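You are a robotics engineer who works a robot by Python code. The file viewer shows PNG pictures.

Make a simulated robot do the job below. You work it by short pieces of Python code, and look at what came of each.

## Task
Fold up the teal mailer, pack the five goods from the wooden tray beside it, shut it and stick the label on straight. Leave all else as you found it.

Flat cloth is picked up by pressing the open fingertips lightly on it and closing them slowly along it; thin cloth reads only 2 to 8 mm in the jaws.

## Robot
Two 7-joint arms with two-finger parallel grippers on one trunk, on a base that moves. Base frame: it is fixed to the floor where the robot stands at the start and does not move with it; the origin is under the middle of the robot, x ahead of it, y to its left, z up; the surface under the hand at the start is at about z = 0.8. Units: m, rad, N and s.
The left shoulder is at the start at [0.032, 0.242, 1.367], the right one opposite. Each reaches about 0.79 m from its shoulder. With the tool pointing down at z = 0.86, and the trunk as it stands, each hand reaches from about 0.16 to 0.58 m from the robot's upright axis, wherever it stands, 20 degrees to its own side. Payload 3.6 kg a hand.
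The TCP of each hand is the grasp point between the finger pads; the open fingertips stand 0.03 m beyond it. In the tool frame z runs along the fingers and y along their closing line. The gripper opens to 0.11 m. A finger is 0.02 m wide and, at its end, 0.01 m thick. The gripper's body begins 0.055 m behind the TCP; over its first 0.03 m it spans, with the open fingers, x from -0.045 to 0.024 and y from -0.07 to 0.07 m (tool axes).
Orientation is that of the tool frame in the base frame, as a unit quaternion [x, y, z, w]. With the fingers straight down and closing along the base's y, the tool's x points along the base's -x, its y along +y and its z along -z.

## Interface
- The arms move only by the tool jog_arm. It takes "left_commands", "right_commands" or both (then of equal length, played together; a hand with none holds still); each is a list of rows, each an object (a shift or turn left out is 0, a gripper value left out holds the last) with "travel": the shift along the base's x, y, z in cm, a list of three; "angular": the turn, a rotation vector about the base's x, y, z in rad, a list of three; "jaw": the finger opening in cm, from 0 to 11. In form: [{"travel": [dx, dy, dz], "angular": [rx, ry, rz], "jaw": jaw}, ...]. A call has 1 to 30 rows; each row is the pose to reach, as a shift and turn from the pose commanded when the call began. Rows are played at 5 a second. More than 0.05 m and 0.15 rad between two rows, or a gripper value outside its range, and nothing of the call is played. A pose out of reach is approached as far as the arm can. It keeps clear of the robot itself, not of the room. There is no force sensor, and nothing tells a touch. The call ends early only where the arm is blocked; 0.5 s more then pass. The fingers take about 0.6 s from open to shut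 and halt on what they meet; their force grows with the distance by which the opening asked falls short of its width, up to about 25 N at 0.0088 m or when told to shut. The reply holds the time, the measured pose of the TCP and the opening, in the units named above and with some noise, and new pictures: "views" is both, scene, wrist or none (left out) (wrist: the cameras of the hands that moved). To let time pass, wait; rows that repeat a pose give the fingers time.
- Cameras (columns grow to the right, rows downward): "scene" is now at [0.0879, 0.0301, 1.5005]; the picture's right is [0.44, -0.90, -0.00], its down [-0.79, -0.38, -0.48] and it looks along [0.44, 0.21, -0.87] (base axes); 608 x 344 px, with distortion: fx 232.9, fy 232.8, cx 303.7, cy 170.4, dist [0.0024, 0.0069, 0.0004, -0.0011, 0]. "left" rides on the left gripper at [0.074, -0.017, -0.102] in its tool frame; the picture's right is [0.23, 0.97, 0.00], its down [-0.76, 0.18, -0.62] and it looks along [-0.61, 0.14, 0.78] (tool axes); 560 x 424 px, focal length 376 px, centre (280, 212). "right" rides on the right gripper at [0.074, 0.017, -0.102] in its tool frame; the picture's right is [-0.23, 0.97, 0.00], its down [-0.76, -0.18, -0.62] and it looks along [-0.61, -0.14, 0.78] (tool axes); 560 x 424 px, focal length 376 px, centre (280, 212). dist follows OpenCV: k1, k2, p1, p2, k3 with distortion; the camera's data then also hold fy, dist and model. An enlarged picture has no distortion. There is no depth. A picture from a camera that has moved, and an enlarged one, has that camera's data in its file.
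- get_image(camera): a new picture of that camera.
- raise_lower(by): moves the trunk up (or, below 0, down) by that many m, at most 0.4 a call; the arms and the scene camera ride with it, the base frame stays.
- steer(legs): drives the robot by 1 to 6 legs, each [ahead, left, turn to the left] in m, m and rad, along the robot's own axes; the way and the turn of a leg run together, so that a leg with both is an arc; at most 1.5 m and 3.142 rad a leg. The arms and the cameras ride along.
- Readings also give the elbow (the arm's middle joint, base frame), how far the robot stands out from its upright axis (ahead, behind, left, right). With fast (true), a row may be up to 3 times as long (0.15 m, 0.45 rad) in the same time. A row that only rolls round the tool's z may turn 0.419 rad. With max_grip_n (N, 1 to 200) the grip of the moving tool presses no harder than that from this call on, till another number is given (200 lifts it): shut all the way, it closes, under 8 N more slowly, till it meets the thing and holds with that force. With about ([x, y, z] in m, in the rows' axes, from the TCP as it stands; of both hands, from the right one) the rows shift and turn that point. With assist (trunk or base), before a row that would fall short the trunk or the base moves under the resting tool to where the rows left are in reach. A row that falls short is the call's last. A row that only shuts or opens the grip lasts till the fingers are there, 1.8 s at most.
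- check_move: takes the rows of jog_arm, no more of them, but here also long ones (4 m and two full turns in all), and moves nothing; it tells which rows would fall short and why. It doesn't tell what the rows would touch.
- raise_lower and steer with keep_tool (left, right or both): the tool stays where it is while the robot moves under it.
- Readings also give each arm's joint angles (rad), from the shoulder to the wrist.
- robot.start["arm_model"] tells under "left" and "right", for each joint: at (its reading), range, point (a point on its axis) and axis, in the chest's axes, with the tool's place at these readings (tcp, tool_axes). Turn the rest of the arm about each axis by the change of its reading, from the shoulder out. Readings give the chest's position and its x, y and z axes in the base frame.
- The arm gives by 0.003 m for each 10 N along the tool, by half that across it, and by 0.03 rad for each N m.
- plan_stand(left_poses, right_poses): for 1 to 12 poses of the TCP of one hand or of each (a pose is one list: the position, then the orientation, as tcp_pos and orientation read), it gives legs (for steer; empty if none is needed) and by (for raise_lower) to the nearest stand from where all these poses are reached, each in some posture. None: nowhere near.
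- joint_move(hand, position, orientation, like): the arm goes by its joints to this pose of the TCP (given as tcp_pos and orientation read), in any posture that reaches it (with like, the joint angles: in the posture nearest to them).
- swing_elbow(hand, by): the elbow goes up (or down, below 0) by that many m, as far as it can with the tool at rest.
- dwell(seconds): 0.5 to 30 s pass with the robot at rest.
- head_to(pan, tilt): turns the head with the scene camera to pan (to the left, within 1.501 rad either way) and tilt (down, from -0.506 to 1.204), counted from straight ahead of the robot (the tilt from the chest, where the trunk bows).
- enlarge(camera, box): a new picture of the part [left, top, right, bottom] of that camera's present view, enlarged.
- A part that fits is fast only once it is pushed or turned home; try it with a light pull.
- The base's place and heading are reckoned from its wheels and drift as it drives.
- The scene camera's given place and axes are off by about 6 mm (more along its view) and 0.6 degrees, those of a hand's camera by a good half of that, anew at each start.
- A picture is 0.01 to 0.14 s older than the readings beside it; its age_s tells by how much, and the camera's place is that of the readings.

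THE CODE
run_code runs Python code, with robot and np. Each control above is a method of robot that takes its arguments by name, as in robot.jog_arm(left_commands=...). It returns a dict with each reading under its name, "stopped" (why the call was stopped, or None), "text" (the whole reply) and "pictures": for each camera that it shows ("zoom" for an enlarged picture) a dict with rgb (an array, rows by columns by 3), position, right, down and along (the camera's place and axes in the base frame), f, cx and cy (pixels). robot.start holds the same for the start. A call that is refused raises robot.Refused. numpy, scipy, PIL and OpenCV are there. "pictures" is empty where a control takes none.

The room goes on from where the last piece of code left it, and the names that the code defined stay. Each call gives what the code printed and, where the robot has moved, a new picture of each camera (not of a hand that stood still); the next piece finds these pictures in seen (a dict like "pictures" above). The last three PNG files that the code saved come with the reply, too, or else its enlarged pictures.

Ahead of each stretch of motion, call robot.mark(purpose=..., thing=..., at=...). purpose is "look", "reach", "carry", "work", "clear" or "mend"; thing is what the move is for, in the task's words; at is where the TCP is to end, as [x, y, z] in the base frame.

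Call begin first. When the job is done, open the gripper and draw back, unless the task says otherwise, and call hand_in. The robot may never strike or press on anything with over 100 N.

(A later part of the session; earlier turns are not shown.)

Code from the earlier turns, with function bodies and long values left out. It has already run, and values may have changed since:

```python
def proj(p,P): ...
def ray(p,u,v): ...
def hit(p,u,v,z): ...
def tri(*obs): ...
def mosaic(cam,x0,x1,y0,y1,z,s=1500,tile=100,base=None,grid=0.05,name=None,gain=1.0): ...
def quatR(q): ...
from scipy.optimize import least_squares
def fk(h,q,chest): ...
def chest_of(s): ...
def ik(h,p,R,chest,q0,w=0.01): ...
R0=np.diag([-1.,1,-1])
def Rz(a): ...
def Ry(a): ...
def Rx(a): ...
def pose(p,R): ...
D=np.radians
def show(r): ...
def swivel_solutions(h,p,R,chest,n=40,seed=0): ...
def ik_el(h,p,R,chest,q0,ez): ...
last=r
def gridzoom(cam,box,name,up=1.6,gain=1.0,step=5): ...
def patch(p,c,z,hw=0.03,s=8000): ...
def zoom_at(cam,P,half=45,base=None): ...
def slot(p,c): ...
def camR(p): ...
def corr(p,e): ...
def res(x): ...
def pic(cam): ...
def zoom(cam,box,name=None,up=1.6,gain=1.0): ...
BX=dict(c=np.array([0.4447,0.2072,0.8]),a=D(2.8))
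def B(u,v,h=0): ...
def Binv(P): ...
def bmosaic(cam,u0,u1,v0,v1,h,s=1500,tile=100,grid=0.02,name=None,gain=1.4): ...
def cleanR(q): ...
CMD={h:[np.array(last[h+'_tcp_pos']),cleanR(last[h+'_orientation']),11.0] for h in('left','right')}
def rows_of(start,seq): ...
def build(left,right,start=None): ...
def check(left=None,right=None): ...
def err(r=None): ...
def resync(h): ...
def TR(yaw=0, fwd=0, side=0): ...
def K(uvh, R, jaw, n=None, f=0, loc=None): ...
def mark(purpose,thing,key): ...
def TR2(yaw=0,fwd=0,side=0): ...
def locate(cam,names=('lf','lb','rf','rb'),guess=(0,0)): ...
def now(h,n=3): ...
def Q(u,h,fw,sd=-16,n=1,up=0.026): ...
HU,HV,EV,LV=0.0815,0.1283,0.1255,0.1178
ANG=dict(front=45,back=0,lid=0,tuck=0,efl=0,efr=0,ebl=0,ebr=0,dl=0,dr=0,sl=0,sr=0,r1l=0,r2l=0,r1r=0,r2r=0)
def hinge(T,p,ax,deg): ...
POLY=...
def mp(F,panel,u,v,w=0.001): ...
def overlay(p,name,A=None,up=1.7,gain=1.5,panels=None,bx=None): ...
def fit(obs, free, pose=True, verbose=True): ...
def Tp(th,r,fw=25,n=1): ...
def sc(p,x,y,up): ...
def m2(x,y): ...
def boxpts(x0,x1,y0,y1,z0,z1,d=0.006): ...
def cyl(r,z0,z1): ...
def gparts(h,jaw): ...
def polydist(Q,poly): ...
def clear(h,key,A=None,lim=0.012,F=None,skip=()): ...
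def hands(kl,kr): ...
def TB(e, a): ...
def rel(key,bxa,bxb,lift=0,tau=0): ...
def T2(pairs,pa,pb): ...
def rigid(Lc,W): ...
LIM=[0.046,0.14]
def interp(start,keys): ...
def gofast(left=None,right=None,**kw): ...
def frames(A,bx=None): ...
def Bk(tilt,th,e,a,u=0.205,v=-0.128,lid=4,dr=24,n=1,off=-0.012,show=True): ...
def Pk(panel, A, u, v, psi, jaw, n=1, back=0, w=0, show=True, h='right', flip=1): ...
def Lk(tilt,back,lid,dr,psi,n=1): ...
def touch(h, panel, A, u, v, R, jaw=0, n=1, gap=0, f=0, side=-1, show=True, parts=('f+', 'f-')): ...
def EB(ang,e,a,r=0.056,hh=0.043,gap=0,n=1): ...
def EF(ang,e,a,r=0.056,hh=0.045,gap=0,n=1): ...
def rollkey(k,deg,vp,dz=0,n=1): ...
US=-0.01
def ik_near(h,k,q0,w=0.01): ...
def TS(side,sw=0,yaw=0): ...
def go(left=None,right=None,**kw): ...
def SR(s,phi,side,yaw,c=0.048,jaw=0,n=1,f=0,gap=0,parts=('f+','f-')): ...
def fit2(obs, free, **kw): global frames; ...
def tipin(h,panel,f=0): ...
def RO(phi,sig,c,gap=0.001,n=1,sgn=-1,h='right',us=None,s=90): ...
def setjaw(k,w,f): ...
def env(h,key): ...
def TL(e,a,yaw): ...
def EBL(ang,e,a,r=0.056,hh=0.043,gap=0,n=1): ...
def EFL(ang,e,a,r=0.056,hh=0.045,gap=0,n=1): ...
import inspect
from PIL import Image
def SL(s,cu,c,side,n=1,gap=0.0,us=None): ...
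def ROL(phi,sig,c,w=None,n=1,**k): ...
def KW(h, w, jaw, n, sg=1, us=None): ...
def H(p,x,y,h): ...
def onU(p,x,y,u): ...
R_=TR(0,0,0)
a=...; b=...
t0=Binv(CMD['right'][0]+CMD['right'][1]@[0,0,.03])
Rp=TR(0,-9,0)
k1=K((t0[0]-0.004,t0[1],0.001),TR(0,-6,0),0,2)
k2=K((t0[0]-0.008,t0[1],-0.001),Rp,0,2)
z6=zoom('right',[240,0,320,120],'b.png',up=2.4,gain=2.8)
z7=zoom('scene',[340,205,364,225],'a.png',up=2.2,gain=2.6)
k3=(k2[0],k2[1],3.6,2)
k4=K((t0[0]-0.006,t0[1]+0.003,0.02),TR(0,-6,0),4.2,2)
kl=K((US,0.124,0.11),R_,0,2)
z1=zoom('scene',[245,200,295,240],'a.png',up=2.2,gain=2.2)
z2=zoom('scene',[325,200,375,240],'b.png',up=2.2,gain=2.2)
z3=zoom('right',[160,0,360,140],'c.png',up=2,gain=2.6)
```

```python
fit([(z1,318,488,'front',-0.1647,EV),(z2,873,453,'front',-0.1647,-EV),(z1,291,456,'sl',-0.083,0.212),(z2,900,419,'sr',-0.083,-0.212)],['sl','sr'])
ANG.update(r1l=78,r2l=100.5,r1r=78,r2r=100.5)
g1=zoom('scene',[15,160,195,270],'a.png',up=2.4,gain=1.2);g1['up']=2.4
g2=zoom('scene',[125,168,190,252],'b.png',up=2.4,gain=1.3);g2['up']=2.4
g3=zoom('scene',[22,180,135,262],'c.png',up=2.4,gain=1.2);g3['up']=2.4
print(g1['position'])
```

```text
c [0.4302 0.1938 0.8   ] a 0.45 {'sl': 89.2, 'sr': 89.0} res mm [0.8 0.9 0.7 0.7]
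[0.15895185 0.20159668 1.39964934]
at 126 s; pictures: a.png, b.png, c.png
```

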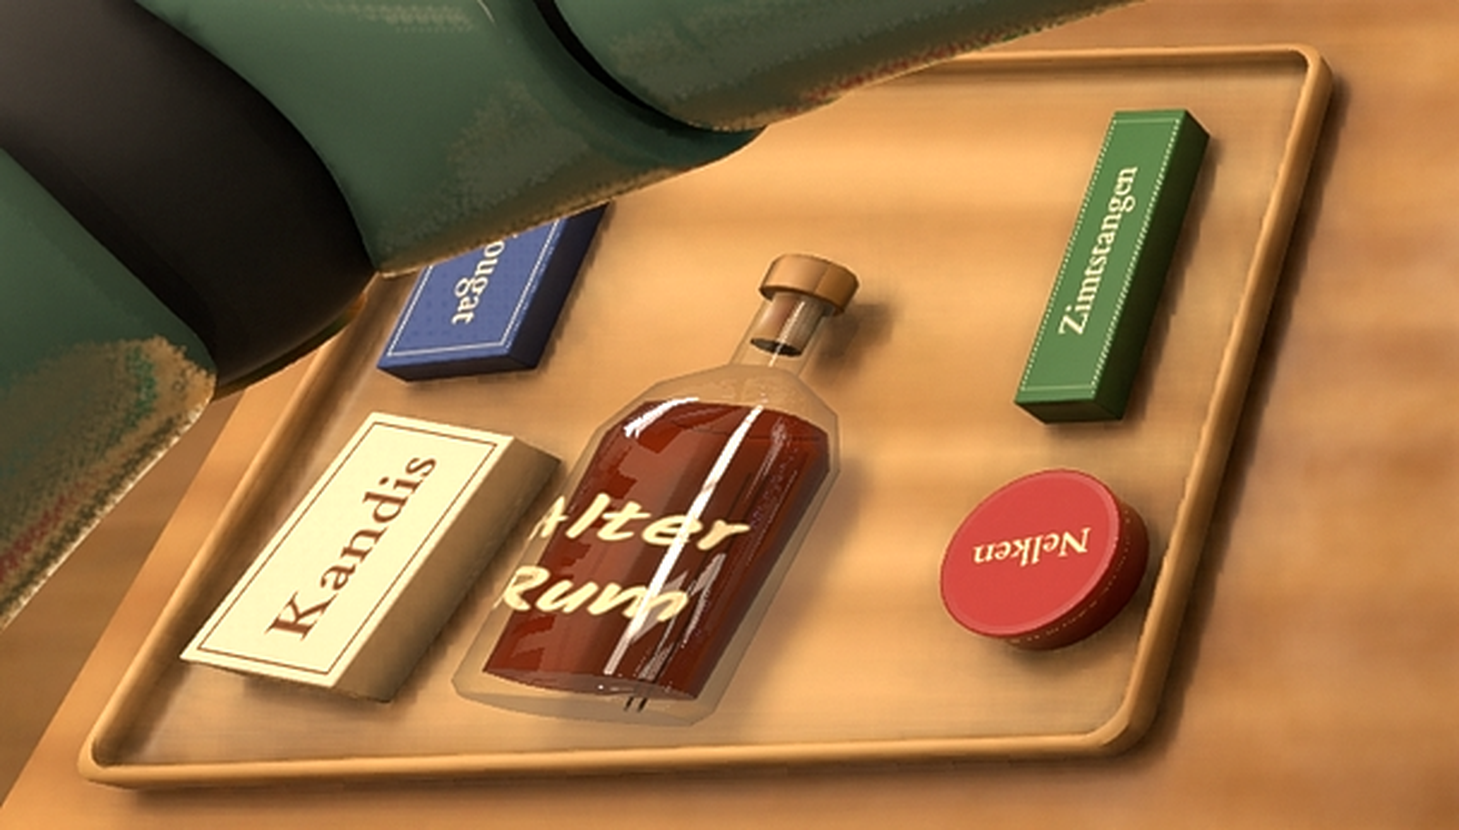

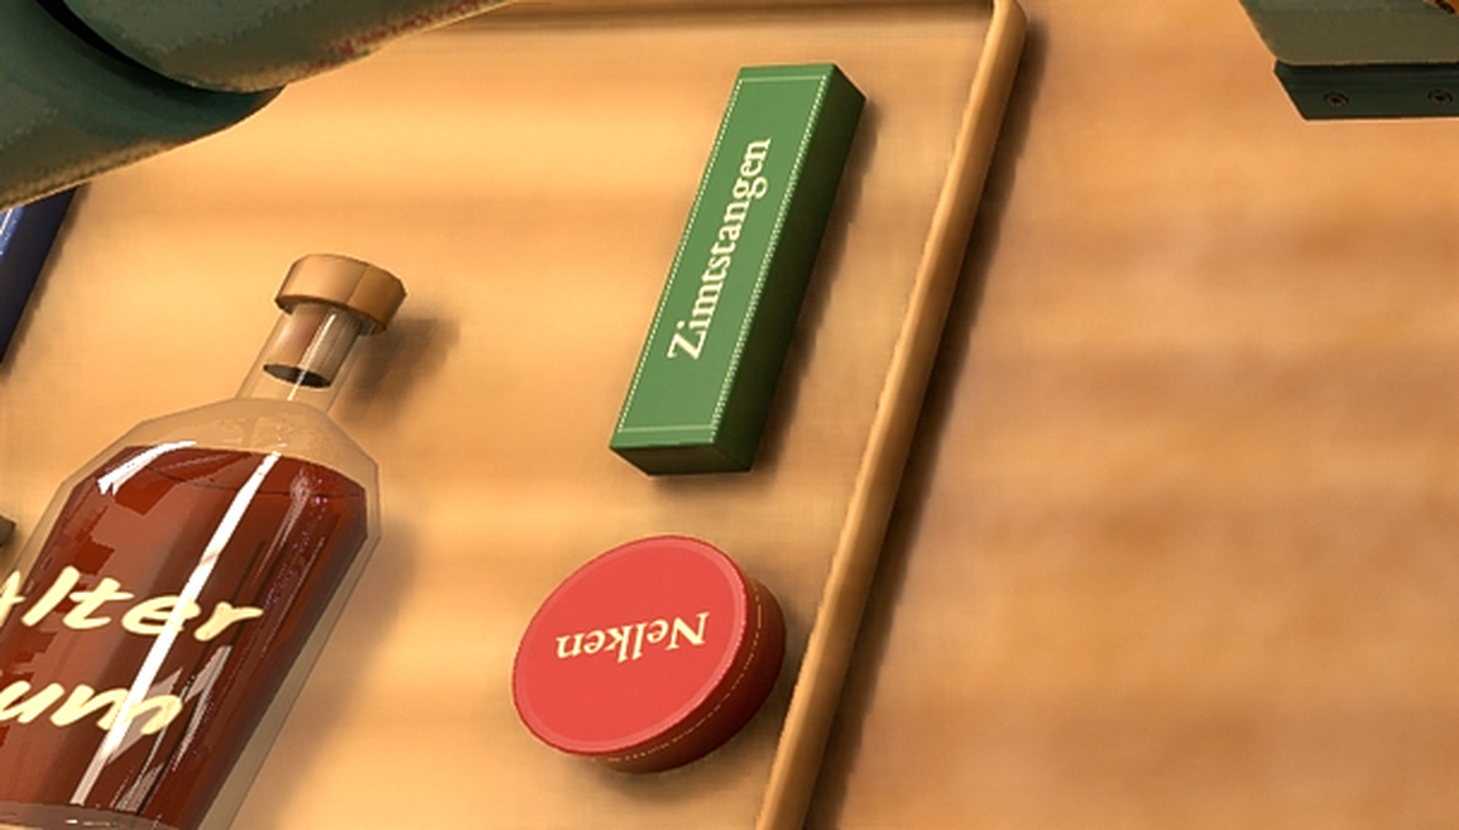

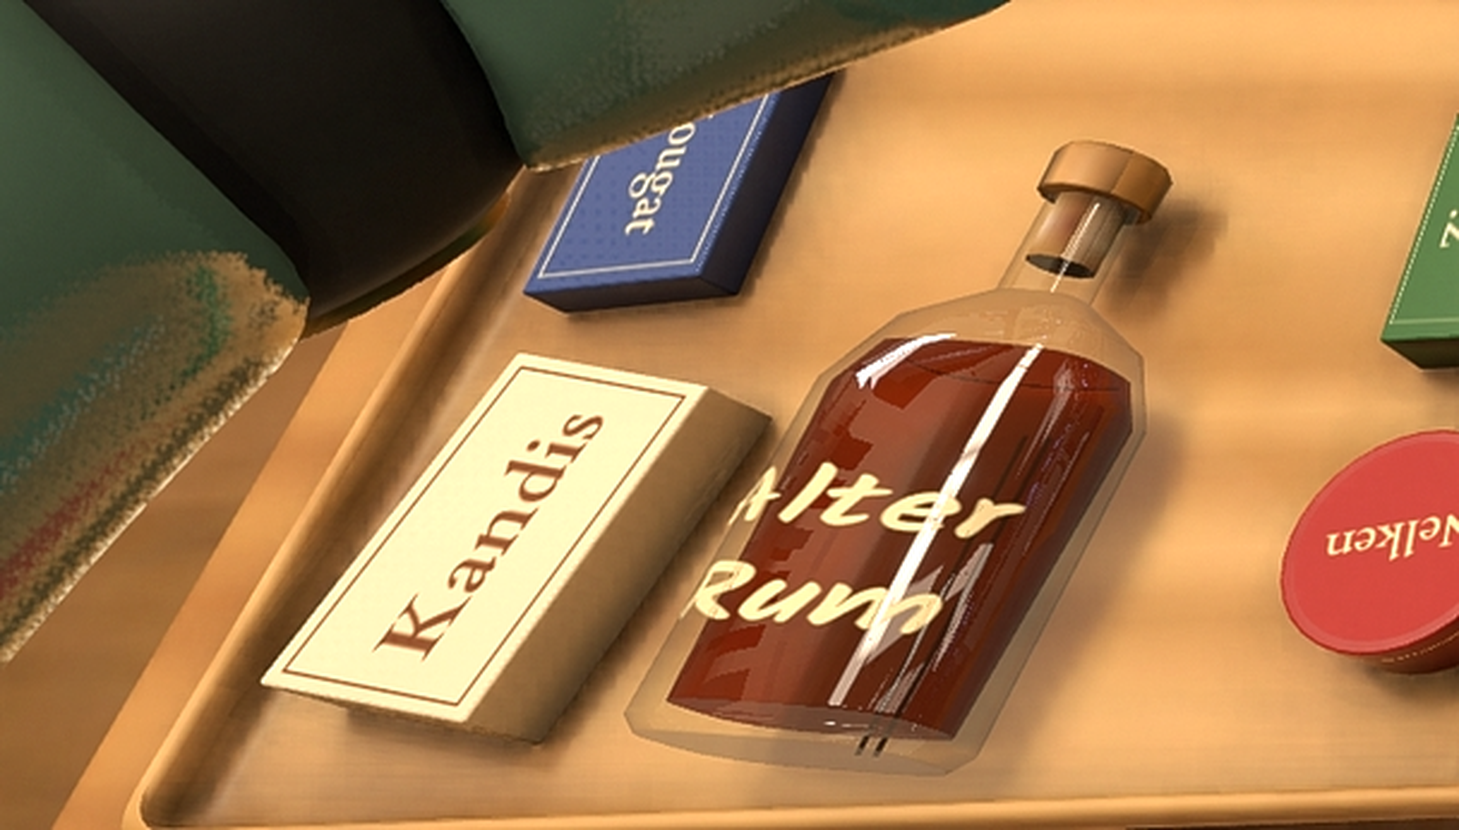

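```python
def rd(p,x,y):
    up=p.get('up',1);return ray(p,(x+.5)/up-.5,(y+.5)/up-.5)
def cuboid(obs,x0,zf=0.805,fix=None):
    # obs: (pic,x,y,(sx,sy,top)); x: cx,cy,yaw,L,W,H[,zf]
    def P(x,s):return np.array([x[0],x[1],zf if len(x)<7 else x[6]])+Rz(x[2])@[s[0]*x[3]/2,s[1]*x[4]/2,s[2]*x[5]]
    def f(x):
        r=[]
        for p,a,b,s in obs:
            d=rd(p,a,b);e=P(x,s)-p['position'];r+=list((e-d*(e@d))*1000)
        return np.r_[r,0.01*(x-x0)]
    s=least_squares(f,np.array(x0,float));print(s.x.round(4),'yaw',np.degrees(s.x[2]).round(1),'res',np.linalg.norm(s.fun[:3*len(obs)].reshape(-1,3),axis=1).round(1));return s.x
oz=[(g2,739,67,(1,1,1)),(g2,834,64,(1,-1,1)),(g2,714,443,(-1,-1,1)),(g2,609,448,(-1,1,1)),(g2,866,97,(1,-1,0)),(g2,752,470,(-1,-1,0)),(g2,648,475,(-1,1,0))]
ok=[(g3,521,353,(1,1,1)),(g3,707,387,(1,-1,1)),(g3,466,723,(-1,-1,1)),(g3,261,683,(-1,1,1)),(g3,773,416,(1,-1,0)),(g3,541,743,(-1,-1,0))]
on=[(g3,524,292,(-1,1,1)),(g3,698,277,(-1,-1,1)),(g3,567,312,(-1,1,0)),(g3,739,294,(-1,-1,0))]
ZI=cuboid(oz,[0.46,0.61,0,0.11,0.03,0.02]);KA=cuboid(ok,[0.35,0.81,0,0.1,0.05,0.03]);NO=cuboid(on,[0.47,0.84,0,0.1,0.05,0.02])
def HW(p,x,y,z):
    d=rd(p,x,y);o=np.array(p['position']);return (o+d*(z-o[2])/d[2]).round(4)
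print('nougat edge',HW(g3,783,88,0.805+NO[5]),HW(g3,698,277,0.805+NO[5]))
def circ(P):
    P=np.array(P)[:,:2];s=np.linalg.lstsq(np.c_[2*P,np.ones(len(P))],(P**2).sum(1),rcond=None)[0];return s[:2].round(4),round(2*np.sqrt(s[2]+s[0]**2+s[1]**2),4)
for z in(0.825,0.83,0.835):print(z,circ([HW(g2,x,y,z) for x,y in[(513,680),(750,615),(672,536),(592,755),(560,583),(700,712)]]))
print('tin bottom',[HW(g2,x,y,0.805) for x,y in[(787,640),(640,773),(735,735)]])
for z in(0.82,0.825):print('flask',z,[HW(g3,x,y,z) for x,y in[(625,715),(975,765),(1145,440),(1145,365),(815,380),(1037,187),(1152,218),(1062,145),(1170,180)]])
print('tray',[HW(g1,x,y,0.815) for x,y in[(85,775),(1135,745),(1325,55)]])
```

```text
[0.4613 0.6014 0.0355 0.1189 0.0277 0.0191] yaw 2.0 res [0.1 0.2 0.1 0.1 0.2 0.2 0.1]
[ 0.3528  0.8125 -0.1786  0.0845  0.0541  0.0207] yaw -10.2 res [0.2 0.4 0.3 0.2 0.1 0.2]
[0.4715 0.8314 0.0986 0.0999 0.0439 0.0131] yaw 5.7 res [0.1 0.4 0.1 0.4]
nougat edge [0.4805 0.8102 0.8181] [0.4235 0.8047 0.8181]
0.825 (array([0.3482, 0.5877]), np.float64(0.0567))
0.83 (array([0.3466, 0.5843]), np.float64(0.0562))
0.835 (array([0.3449, 0.5809]), np.float64(0.0557))
tin bottom [array([0.3551, 0.561 , 0.805 ]), array([0.3211, 0.5875, 0.805 ]), array([0.3305, 0.5665, 0.805 ])]
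flask 0.82 [array([0.3092, 0.762 , 0.82  ]), array([0.2968, 0.6734, 0.82  ]), array([0.3765, 0.6661, 0.82  ]), array([0.3967, 0.6744, 0.82  ]), array([0.3935, 0.7577, 0.82  ]), array([0.4482, 0.7245, 0.82  ]), array([0.4387, 0.6896, 0.82  ]), array([0.4609, 0.7232, 0.82  ]), array([0.45  , 0.6894, 0.82  ])]
flask 0.825 [array([0.3079, 0.7572, 0.825 ]), array([0.2956, 0.6693, 0.825 ]), array([0.3746, 0.6621, 0.825 ]), array([0.3947, 0.6703, 0.825 ]), array([0.3915, 0.753 , 0.825 ]), array([0.4457, 0.72  , 0.825 ]), array([0.4363, 0.6854, 0.825 ]), array([0.4583, 0.7187, 0.825 ]), array([0.4475, 0.6852, 0.825 ])]
tray [array([0.2828, 0.8671, 0.815 ]), array([0.2885, 0.5398, 0.815 ]), array([0.552 , 0.5483, 0.815 ])]
at 126 s; pictures: none, as the robot has not moved
```

```python
print(POLY['dl'],POLY['dr'],POLY['tuck'],POLY['lid'],sep='\n')
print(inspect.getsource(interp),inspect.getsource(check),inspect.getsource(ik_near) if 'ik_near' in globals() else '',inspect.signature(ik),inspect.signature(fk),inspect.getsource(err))
def WK(x,y,zt,yaw,jaw,n=None):   # world key, fingertips at height zt
    return (np.array([x,y,zt+0.03]),Rz(D(yaw))@R0,jaw,n)
tests={'zimt':WK(0.461,0.601,0.811,2,5),'kandis':WK(0.353,0.8125,0.811,-10,7),'nougat':WK(0.47,0.831,0.808,6,6),'tin':WK(0.348,0.588,0.811,-70,7.5),'flask':WK(0.355,0.712,0.81,-4,10.5)}
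for n,k in tests.items():
    up=(k[0]+[0,0,0.12],k[1],k[2],None)
    r=robot.check_move(left_commands=rows_of(CMD['left'],[up[:3],k[:3]]));print(n,r['text'][:300])
```

```text
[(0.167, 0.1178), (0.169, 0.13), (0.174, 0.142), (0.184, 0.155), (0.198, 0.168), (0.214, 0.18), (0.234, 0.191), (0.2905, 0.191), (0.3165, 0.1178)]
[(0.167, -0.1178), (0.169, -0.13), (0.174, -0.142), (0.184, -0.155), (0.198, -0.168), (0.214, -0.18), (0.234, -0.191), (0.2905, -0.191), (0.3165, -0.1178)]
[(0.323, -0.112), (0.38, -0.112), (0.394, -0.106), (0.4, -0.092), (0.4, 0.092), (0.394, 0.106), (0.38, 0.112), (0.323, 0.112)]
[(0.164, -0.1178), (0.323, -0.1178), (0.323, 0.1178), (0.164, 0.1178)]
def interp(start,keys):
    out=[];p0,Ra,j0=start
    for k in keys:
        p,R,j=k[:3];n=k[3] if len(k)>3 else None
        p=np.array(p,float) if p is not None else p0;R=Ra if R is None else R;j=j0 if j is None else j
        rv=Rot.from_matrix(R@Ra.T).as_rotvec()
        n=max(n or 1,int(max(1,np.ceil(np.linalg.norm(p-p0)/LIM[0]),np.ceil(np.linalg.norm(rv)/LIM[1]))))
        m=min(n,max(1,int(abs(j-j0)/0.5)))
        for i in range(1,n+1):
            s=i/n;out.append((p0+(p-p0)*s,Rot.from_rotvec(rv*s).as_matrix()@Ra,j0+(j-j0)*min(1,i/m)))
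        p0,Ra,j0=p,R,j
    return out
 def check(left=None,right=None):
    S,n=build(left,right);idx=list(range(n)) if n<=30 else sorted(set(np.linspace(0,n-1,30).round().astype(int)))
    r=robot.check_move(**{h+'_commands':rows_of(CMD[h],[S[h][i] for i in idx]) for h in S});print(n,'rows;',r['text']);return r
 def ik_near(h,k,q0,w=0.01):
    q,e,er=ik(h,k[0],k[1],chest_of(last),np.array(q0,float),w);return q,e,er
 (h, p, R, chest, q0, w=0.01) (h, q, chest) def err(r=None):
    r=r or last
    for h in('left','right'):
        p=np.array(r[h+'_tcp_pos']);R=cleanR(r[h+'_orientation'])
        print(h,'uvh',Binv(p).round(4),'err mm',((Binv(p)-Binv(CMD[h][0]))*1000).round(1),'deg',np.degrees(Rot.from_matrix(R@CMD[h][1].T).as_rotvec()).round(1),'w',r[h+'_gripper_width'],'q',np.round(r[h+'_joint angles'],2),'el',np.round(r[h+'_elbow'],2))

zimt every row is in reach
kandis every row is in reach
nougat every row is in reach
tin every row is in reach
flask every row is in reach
at 126 s; pictures: scene
```

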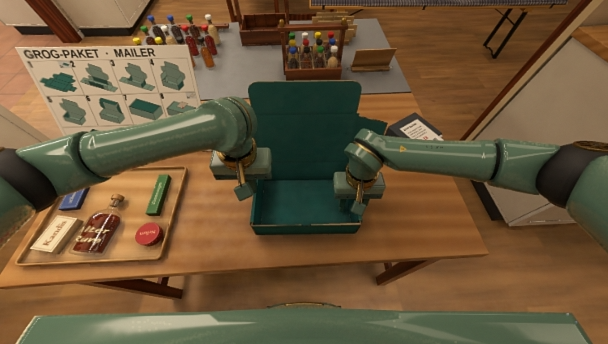

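```python
Rk=[K((-0.013,-0.123,0.112),TR(0,0,0),4.2,2),K((0.0,-0.20,0.16),TR(-30),3.5,None),K((0.03,-0.31,0.21),TR(-90),3.0,None)]
kz=WK(0.461,0.601,0.875,2,5.5)
L=[WK(0.425,0.43,0.925,0,2.5,None),kz]
mark('reach','cinnamon sticks box',WK(0.461,0.601,0.811,2,5))
go(left=L,right=Rk)
pl=pic('left');Image.fromarray(pl['rgb']).resize((1400,1060),Image.LANCZOS).save('l.png');pl['up']=2.5
```

```text
t 129.6
left uvh [0.0335 0.4056 0.1067] err mm [-0.5 -1.3  1.7] deg [-0.1  0.1  0.1] w 0.0548 q [ 0.86  1.14 -1.06  1.71  1.73 -1.65  1.05] el [0.2  0.72 1.16]
right uvh [ 0.0285 -0.3115  0.2396] err mm [-1.5 -1.5 -0.4] deg [-0.2  0.2 -0.4] w 0.0304 q [ 1.35  1.09 -1.28  1.94 -2.36  2.   -1.41] el [ 0.24 -0.31  1.22]
at 130 s; pictures: scene, right, left, l.png
```

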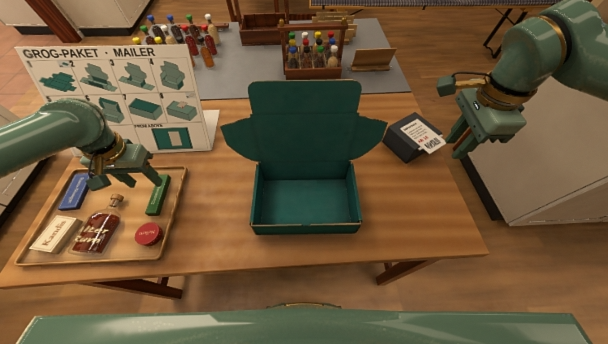

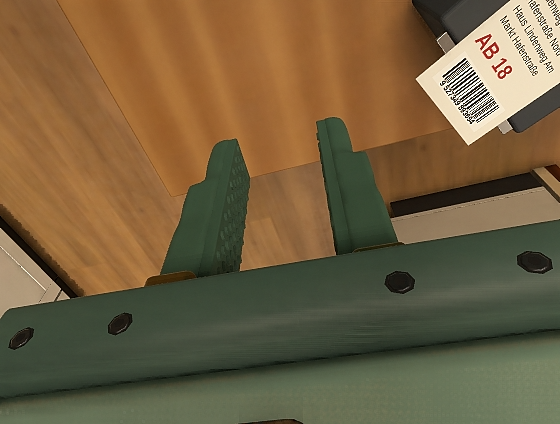

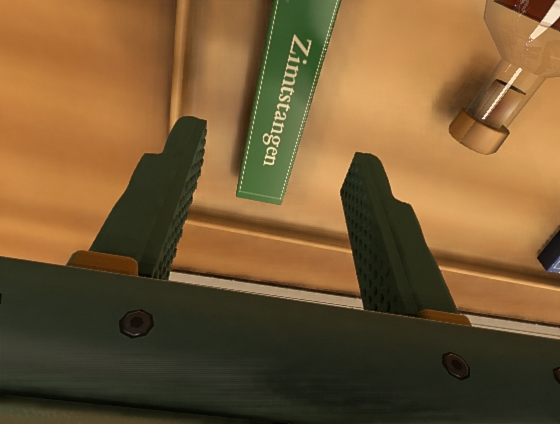

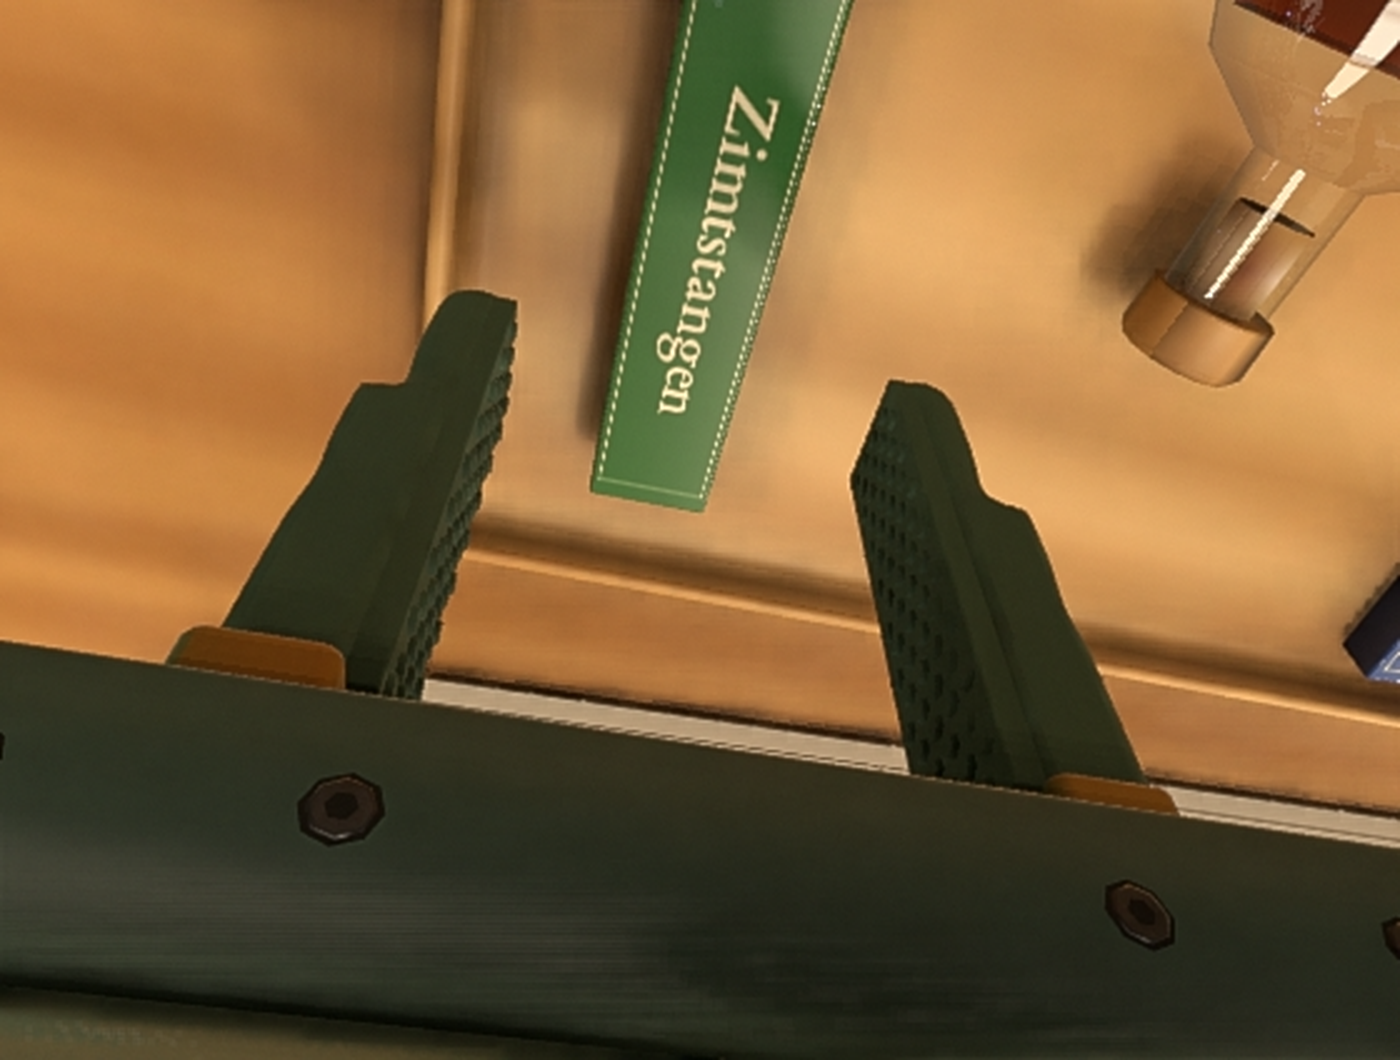

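```python
ZI=cuboid(oz+[(pl,590,492,(1,-1,1)),(pl,704,512,(1,1,1))],list(ZI)+[0.805]);ZF=ZI[6]
g4=zoom('scene',[40,160,125,222],'a.png',up=2.4,gain=1.2);g4['up']=2.4
g5=zoom('scene',[30,85,210,160],'b.png',up=2.4,gain=1.1)
zlab2=zoom('right',[400,0,560,155],'c.png',up=2,gain=1.0);zlab2['up']=2
zbox=zoom('scene',[205,70,405,245]);
```

```text
[0.4615 0.6019 0.0348 0.1188 0.0277 0.0188 0.8044] yaw 2.0 res [0.4 0.3 0.2 0.1 0.3 0.2 0.1 0.4 0.6]
at 130 s; pictures: a.png, b.png, c.png
```

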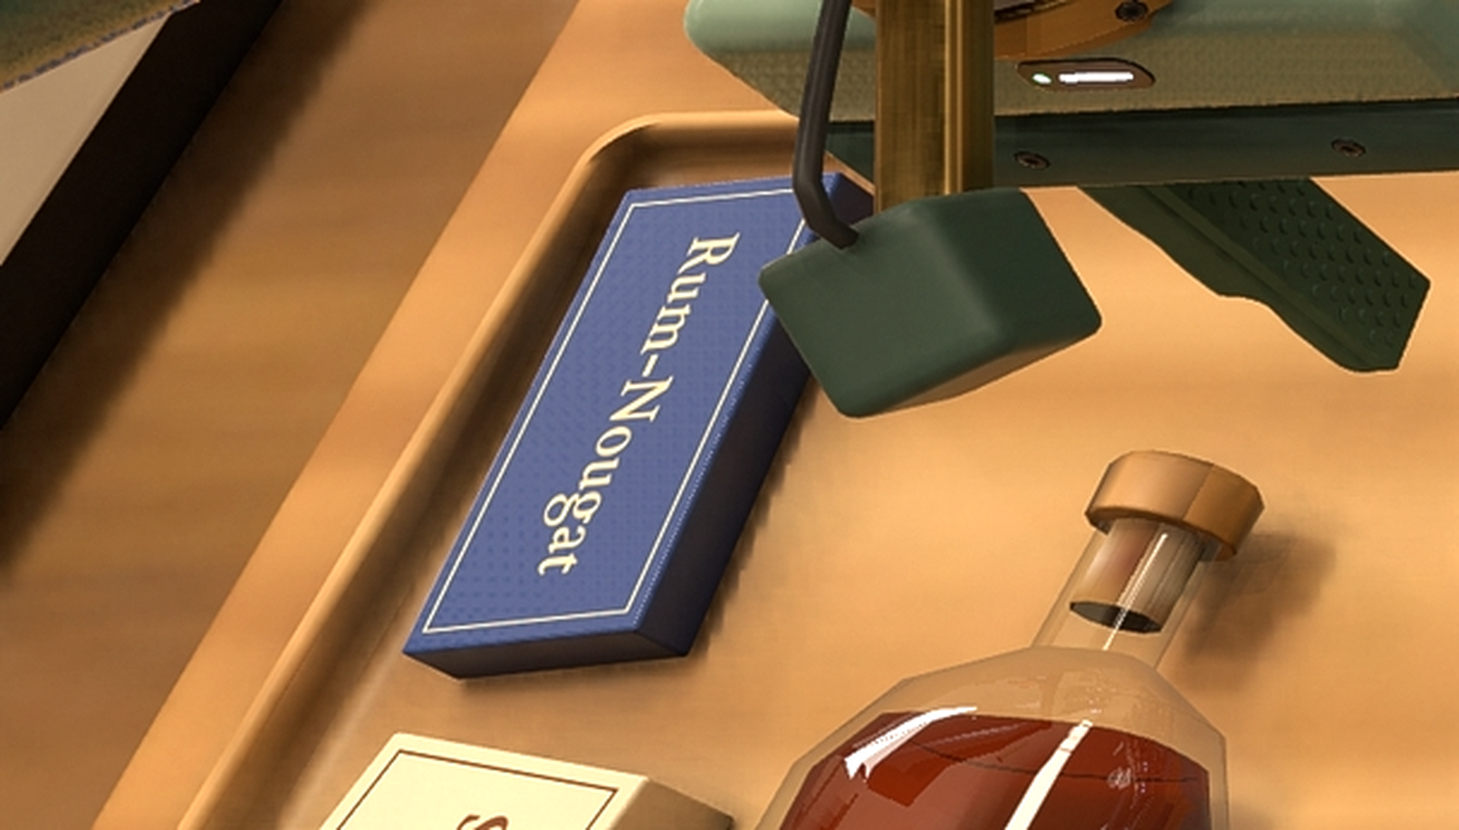

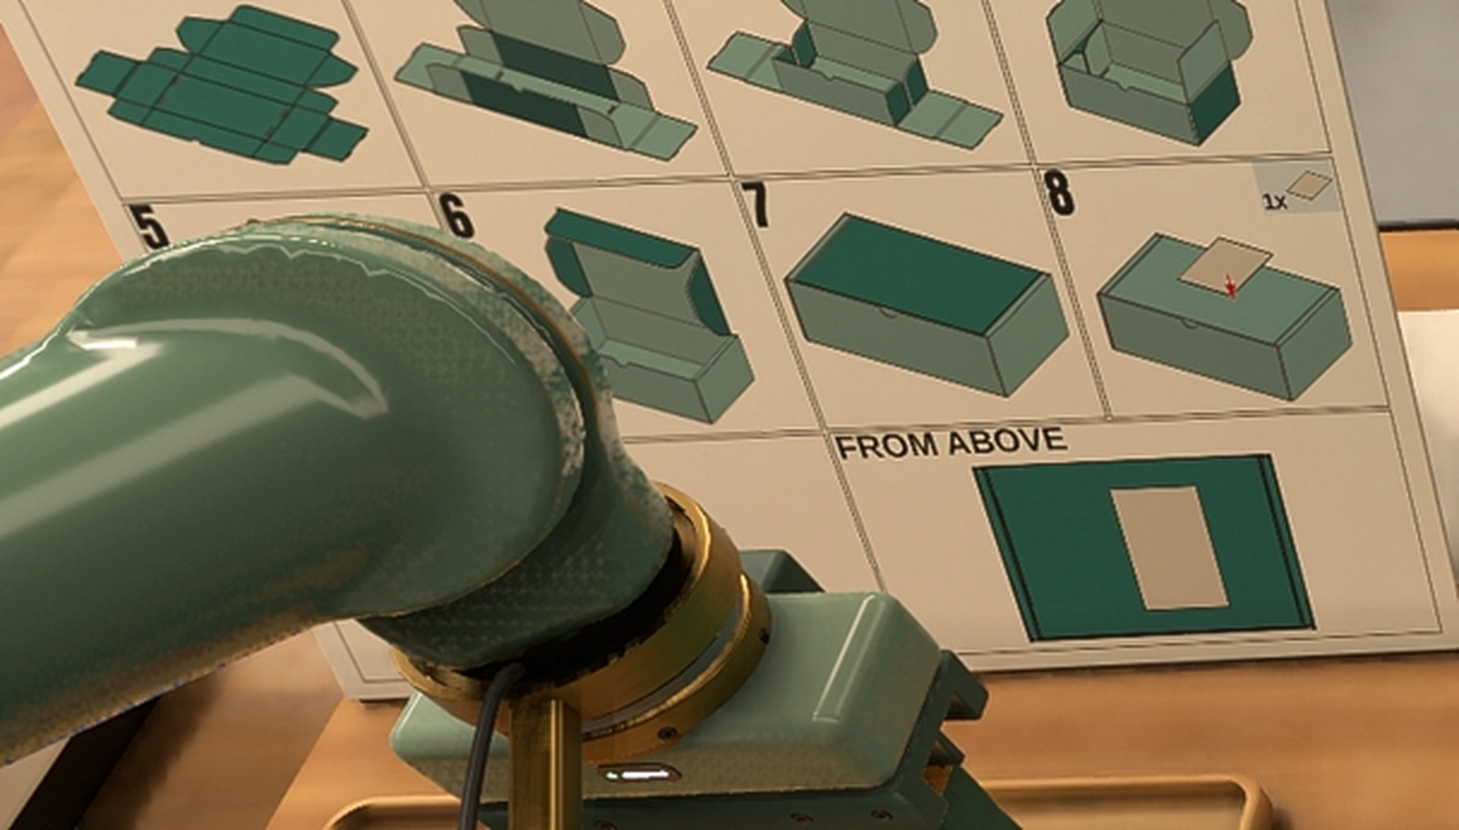

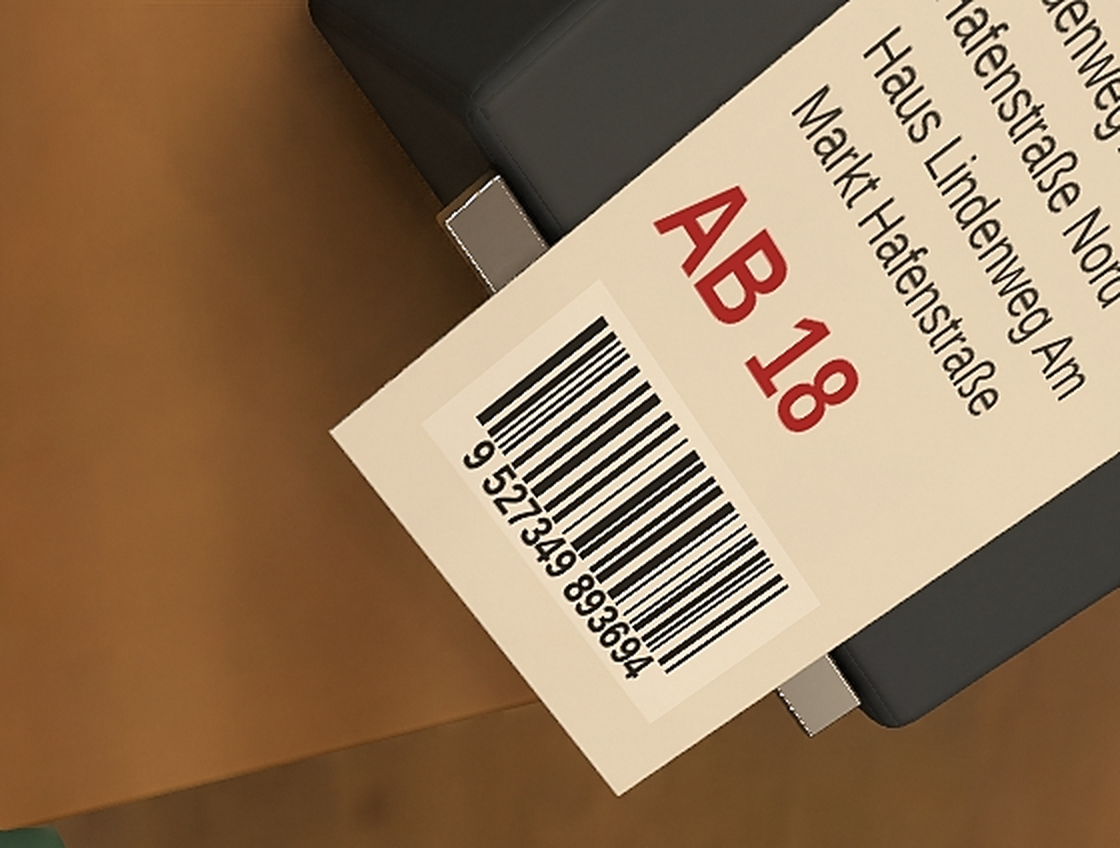

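```python
on=[(g4,402,654,(-1,1,1)),(g4,637,631,(-1,-1,1)),(g4,627,190,(1,1,1)),(g4,838,173,(1,-1,1)),(g4,459,680,(-1,1,0)),(g4,688,656,(-1,-1,0))]
NO=cuboid(on,NO,zf=ZF);KA=cuboid(ok,KA,zf=ZF)
print('left rim',[HW(g4,x,y,0.816) for x,y in[(205,810),(400,490),(590,160)]],'foot',[HW(g4,x,y,ZF) for x,y in[(300,790),(370,680)]])
def pathclear(h,keys,lim=0.01,start=None):
    S=interp(start or CMD[h],keys);out={}
    for k in S:
        for a,b in clear(h,k,lim=lim).items():out[a]=min(b,out.get(a,99))
    return out
def carry(pick,place,w,ov,thing,jaw_in,jaw_out,grip,zc=0.915,down=True):
    # pick: (x,y,yaw); place: (u,v,h of what it rests on,yaw); ov: fingertips' height over the thing's underside
    x,y,yw=pick;u,v,h,yp=place
    g=WK(x,y,ZF+ov,yw,jaw_in,None)
    P=B(u,v,h+ov);yp=yp+np.degrees(BX['a'])
    Y=lambda s:yw+(yp-yw)*s
    ks=[WK(x,y,ZF+ov+0.03,yw,0,1),WK(x+(P[0]-0.01-x)*0.3,y-0.25*(y-0.36),zc-0.02,Y(0.25),0),WK(min(P[0],0.445),0.40,zc+ov,Y(0.75),0),WK(P[0],P[1]+0.02,zc+ov-0.005,yp,0),WK(P[0],P[1],0.885+ov,yp,0,1),WK(P[0],P[1],P[2]+0.015,yp,0),WK(P[0],P[1],P[2],yp,0,2)]
    return g,ks
gz,kzs=carry((ZI[0],ZI[1],np.degrees(ZI[2])),(0.008,-0.083,0.0022,0),0.028,0.007,'',4.5,3.8,12)
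print(pathclear('left',[(k[0],k[1],2.8,k[3]) for k in kzs],start=[gz[0],gz[1],2.8]),clear('left',(kzs[-1][0],kzs[-1][1],3.8)),hands(kzs[-1],CMD['right']))
```

```text
[0.4759 0.8328 0.1055 0.1094 0.0441 0.013 ] yaw 6.0 res [0.1 0.2 0.3 0.3 0.  0.1]
[ 0.353   0.8131 -0.1786  0.0846  0.0542  0.0207] yaw -10.2 res [0.2 0.4 0.3 0.2 0.1 0.2]
left rim [array([0.3874, 0.8707, 0.816 ]), array([0.4564, 0.8712, 0.816 ]), array([0.5371, 0.8743, 0.816 ])] foot [array([0.3959, 0.8676, 0.8044]), array([0.4194, 0.8669, 0.8044])]
{'f-:r1r': 9, 'f-:r2r': 7, 'carr:r1r': 3, 'carr:r2r': 3, 'f+:base': 7, 'f-:base': 7, 'carr:ebr': 6, 'carr:sr': 10, 'body:sr': 9, 'body:r1r': 7, 'body:r2r': 7} {'f+:base': 7, 'f-:base': 7, 'f-:efr': 8, 'f-:ebr': 7, 'f-:sr': 10, 'f-:r1r': 4, 'f-:r2r': 2, 'carr:efr': 9, 'carr:ebr': 2, 'carr:sr': 5, 'carr:r1r': 1, 'carr:r2r': 0, 'body:ebr': 11, 'body:sr': 9, 'body:r1r': 7, 'body:r2r': 7} 92
at 130 s; pictures: none, as the robot has not moved
```

```python
gz,kzs=carry((ZI[0],ZI[1],np.degrees(ZI[2])),(0.008,-0.076,0.0022,0),0.028,0.007,'',4.5,3.8,12)
mark('reach','cinnamon sticks box',gz)
go(left=[(gz[0]+[0,0,0.015],gz[1],4.6,2),(gz[0],gz[1],4.5,1)],quiet=True)
r=go(left=[(gz[0],gz[1],0,1)],max_grip_n=12)
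assert 0.022<r['left_gripper_width']<0.031
mark('carry','cinnamon sticks box',kzs[-1])
go(left=kzs)
pl=pic('left');overlay(pl,'l.png',up=2,gain=1.8)
zm=zoom('scene',[235,140,375,245],'s.png',up=2,gain=1.6)
```

```text
t 132.4
left uvh [0.0344 0.4072 0.0426] err mm [-0.1 -0.6  1.2] deg [-0.3 -0.1 -0. ] w 0.0271 q [ 0.76  1.06 -1.08  1.56  1.6  -1.49  0.93] el [0.21 0.7  1.13]
right uvh [ 0.0269 -0.3111  0.2386] err mm [-3.1 -1.1 -1.4] deg [-0.3  0.2 -0.3] w 0.0304 q [ 1.35  1.1  -1.28  1.94 -2.36  2.   -1.41] el [ 0.24 -0.31  1.22]
t 136.5
left uvh [ 0.0071 -0.0778  0.0398] err mm [-0.9 -1.8  0.6] deg [ 0.  -0.1  0. ] w 0.0 q [ 1.   -0.1  -1.45  1.17  1.45 -1.77  1.82] el [0.33 0.38 1.08]
right uvh [ 0.0268 -0.3114  0.2386] err mm [-3.2 -1.4 -1.4] deg [-0.2  0.2 -0.3] w 0.0304 q [ 1.35  1.1  -1.29  1.94 -2.36  2.   -1.41] el [ 0.24 -0.31  1.22]
at 136 s; pictures: scene, left, l.png, s.png
```

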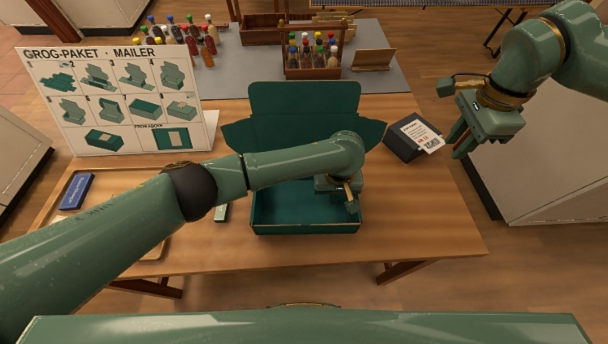

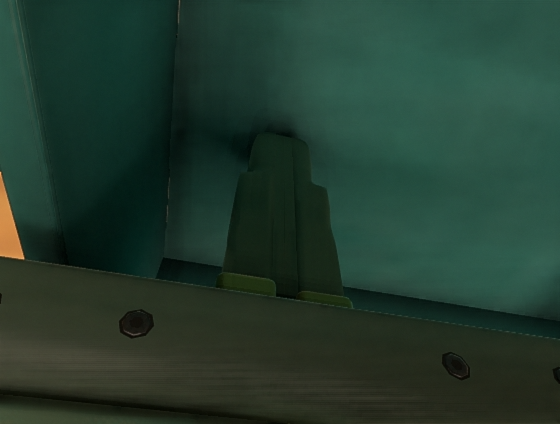

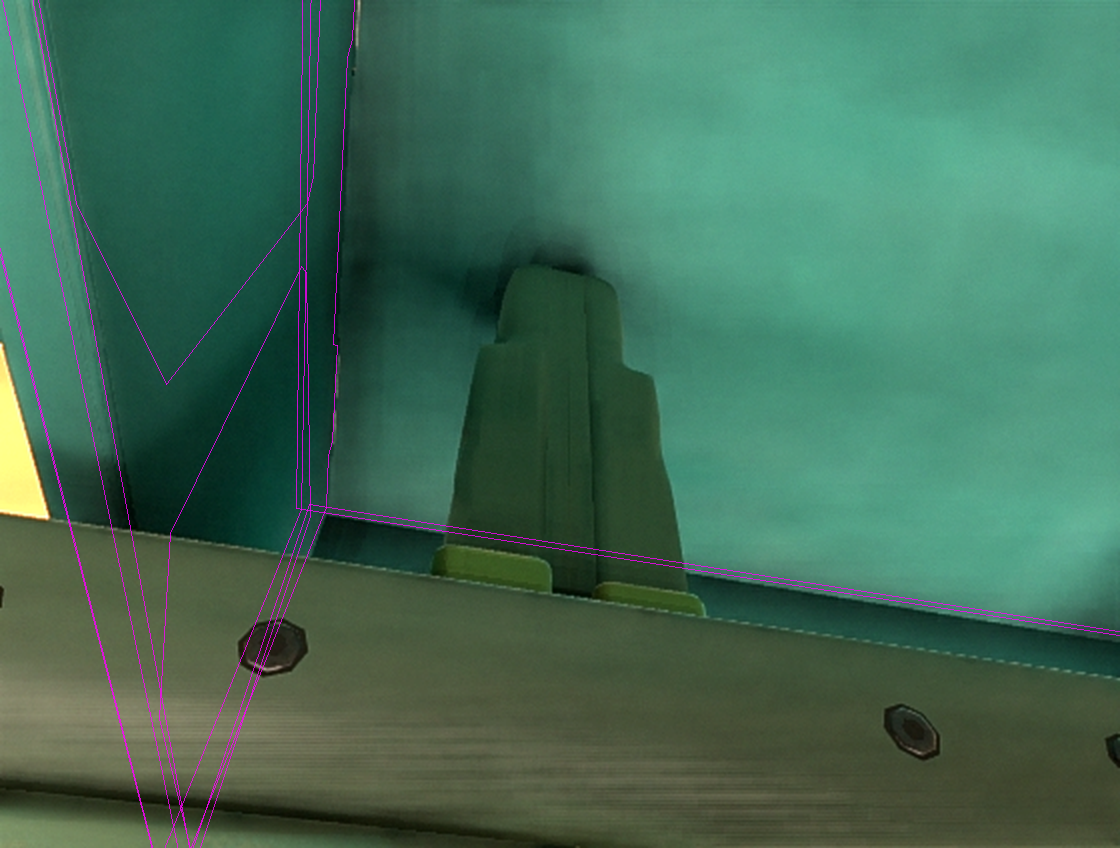

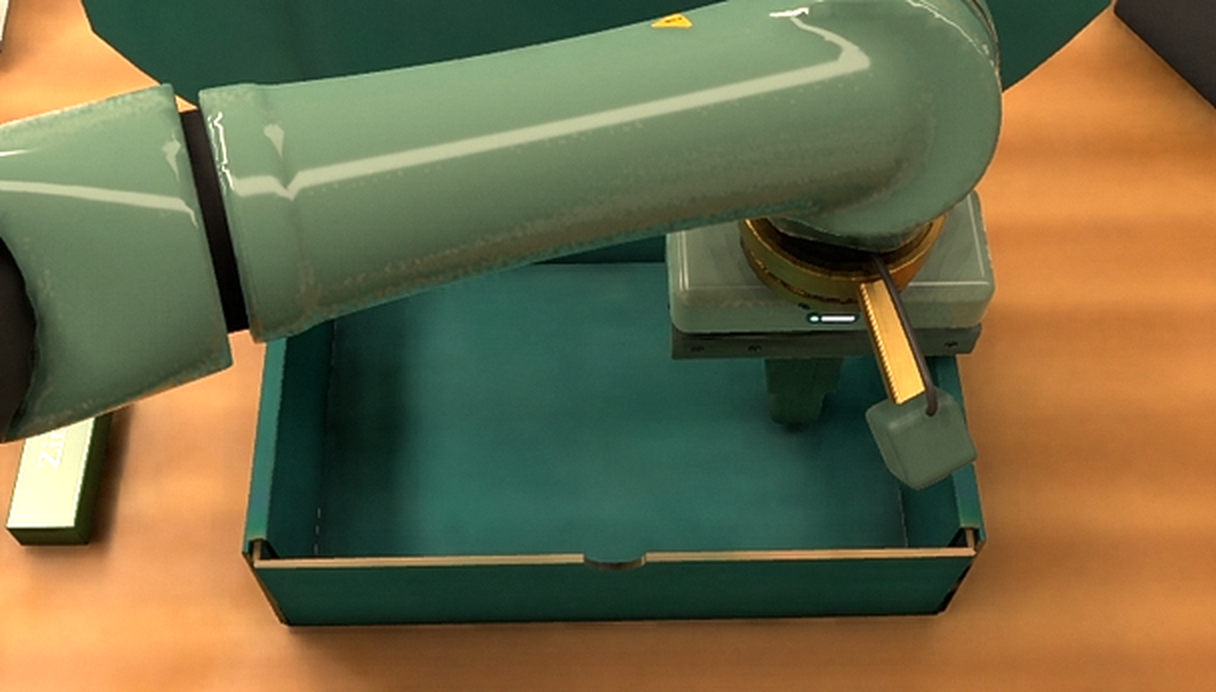

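```python
print(last['text'])
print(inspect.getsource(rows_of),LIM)
S=interp([gz[0],gz[1],0],kzs)
for k in S:print(k[0].round(3),k[2])
g6=zoom('scene',[170,170,270,235],'a.png',up=2.2,gain=1.2);g6['up']=2.2
```

```text
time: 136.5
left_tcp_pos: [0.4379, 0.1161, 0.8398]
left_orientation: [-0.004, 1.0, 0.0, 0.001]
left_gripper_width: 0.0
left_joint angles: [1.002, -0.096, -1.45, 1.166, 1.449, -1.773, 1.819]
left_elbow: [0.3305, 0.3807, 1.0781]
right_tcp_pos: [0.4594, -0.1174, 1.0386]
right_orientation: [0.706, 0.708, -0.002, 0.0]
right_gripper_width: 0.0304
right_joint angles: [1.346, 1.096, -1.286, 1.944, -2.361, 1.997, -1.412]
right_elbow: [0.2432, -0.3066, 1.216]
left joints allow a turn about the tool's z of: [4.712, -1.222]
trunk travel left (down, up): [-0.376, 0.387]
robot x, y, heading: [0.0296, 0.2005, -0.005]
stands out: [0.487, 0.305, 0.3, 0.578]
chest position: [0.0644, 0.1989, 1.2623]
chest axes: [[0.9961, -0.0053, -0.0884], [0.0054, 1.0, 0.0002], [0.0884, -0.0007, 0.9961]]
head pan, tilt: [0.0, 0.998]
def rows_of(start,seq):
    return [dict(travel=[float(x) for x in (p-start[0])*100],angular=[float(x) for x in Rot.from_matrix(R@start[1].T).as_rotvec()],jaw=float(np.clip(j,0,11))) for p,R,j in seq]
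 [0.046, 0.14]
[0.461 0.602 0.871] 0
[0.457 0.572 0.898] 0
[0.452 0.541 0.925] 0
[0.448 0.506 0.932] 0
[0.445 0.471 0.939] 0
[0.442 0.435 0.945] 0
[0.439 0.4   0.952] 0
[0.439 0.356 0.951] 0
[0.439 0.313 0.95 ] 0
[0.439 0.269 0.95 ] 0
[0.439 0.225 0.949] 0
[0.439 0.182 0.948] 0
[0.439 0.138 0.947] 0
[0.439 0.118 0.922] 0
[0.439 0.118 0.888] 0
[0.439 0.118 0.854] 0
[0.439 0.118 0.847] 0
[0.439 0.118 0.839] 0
at 136 s; pictures: a.png
```

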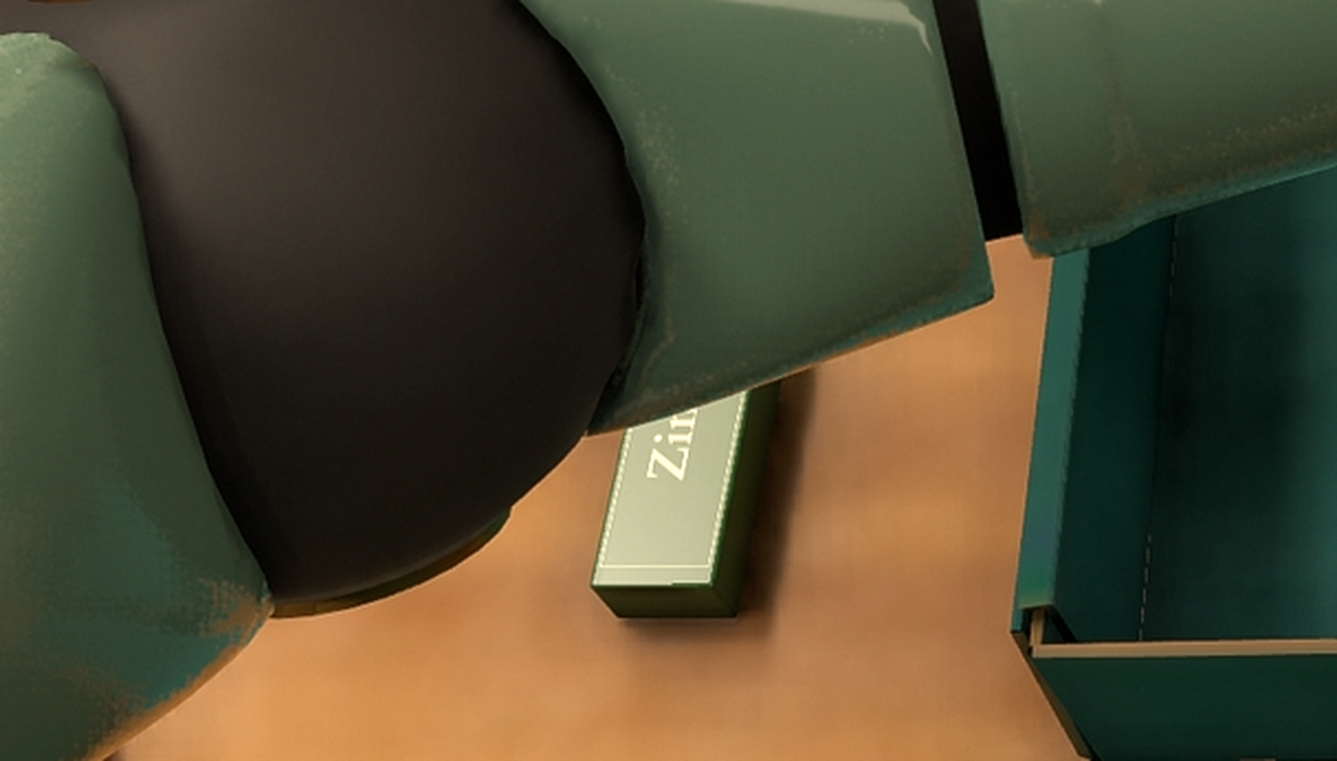

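```python
oz2=[(g6,592,586,(-1,1,1)),(g6,712,584,(-1,-1,1)),(g6,618,617,(-1,1,0)),(g6,737,616,(-1,-1,0))]
Z2=cuboid(oz2,[0.44,0.39,0,0.1188,0.0277,0.0188],zf=0.8)
a,b=HW(g6,712,584,0.8188),HW(g6,747,390,0.8188);yw=np.arctan2(b[1]-a[1],b[0]-a[0]);print(a,b,np.degrees(yw))
c=(HW(g6,592,586,0.8188)+a)/2+Rz(yw)@[0.0594,0,0];print(c)
kz=WK(c[0],c[1],0.86,np.degrees(yw),5.0)
L=[K((0.005,-0.06,0.10),TR(),1,None),K((0.005,0.10,0.11),TR(),4,None),WK(c[0],c[1]-0.015,0.90,np.degrees(yw),5.0),kz]
print(pathclear('left',L))
mark('mend','cinnamon sticks box',WK(c[0],c[1],0.802,0,5))
go(left=L,max_grip_n=200)
pl=pic('left');Image.fromarray(pl['rgb']).resize((1400,1060),Image.LANCZOS).save('l.png');pl['up']=2.5
```

```text
[0.4427 0.4197 0.0029 0.1209 0.0269 0.0195] yaw 0.2 res [0.2 0.1 0.2 0.1]
[0.3827 0.4064 0.8188] [0.4298 0.4065 0.8188] 0.12164690747760049
[0.44199987 0.41982611 0.8188    ]
{}
t 139.2
left uvh [0.0121 0.2263 0.0911] err mm [-1.5  0.4  1.1] deg [-0.1 -0.  -0.1] w 0.05 q [ 0.93  0.82 -1.24  1.89  1.62 -1.82  1.58] el [0.26 0.65 1.11]
right uvh [ 0.0266 -0.3113  0.2388] err mm [-3.4 -1.3 -1.2] deg [-0.2 -0.  -0.3] w 0.0304 q [ 1.35  1.09 -1.29  1.94 -2.36  2.   -1.41] el [ 0.24 -0.31  1.22]
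at 139 s; pictures: scene, left, l.png
```

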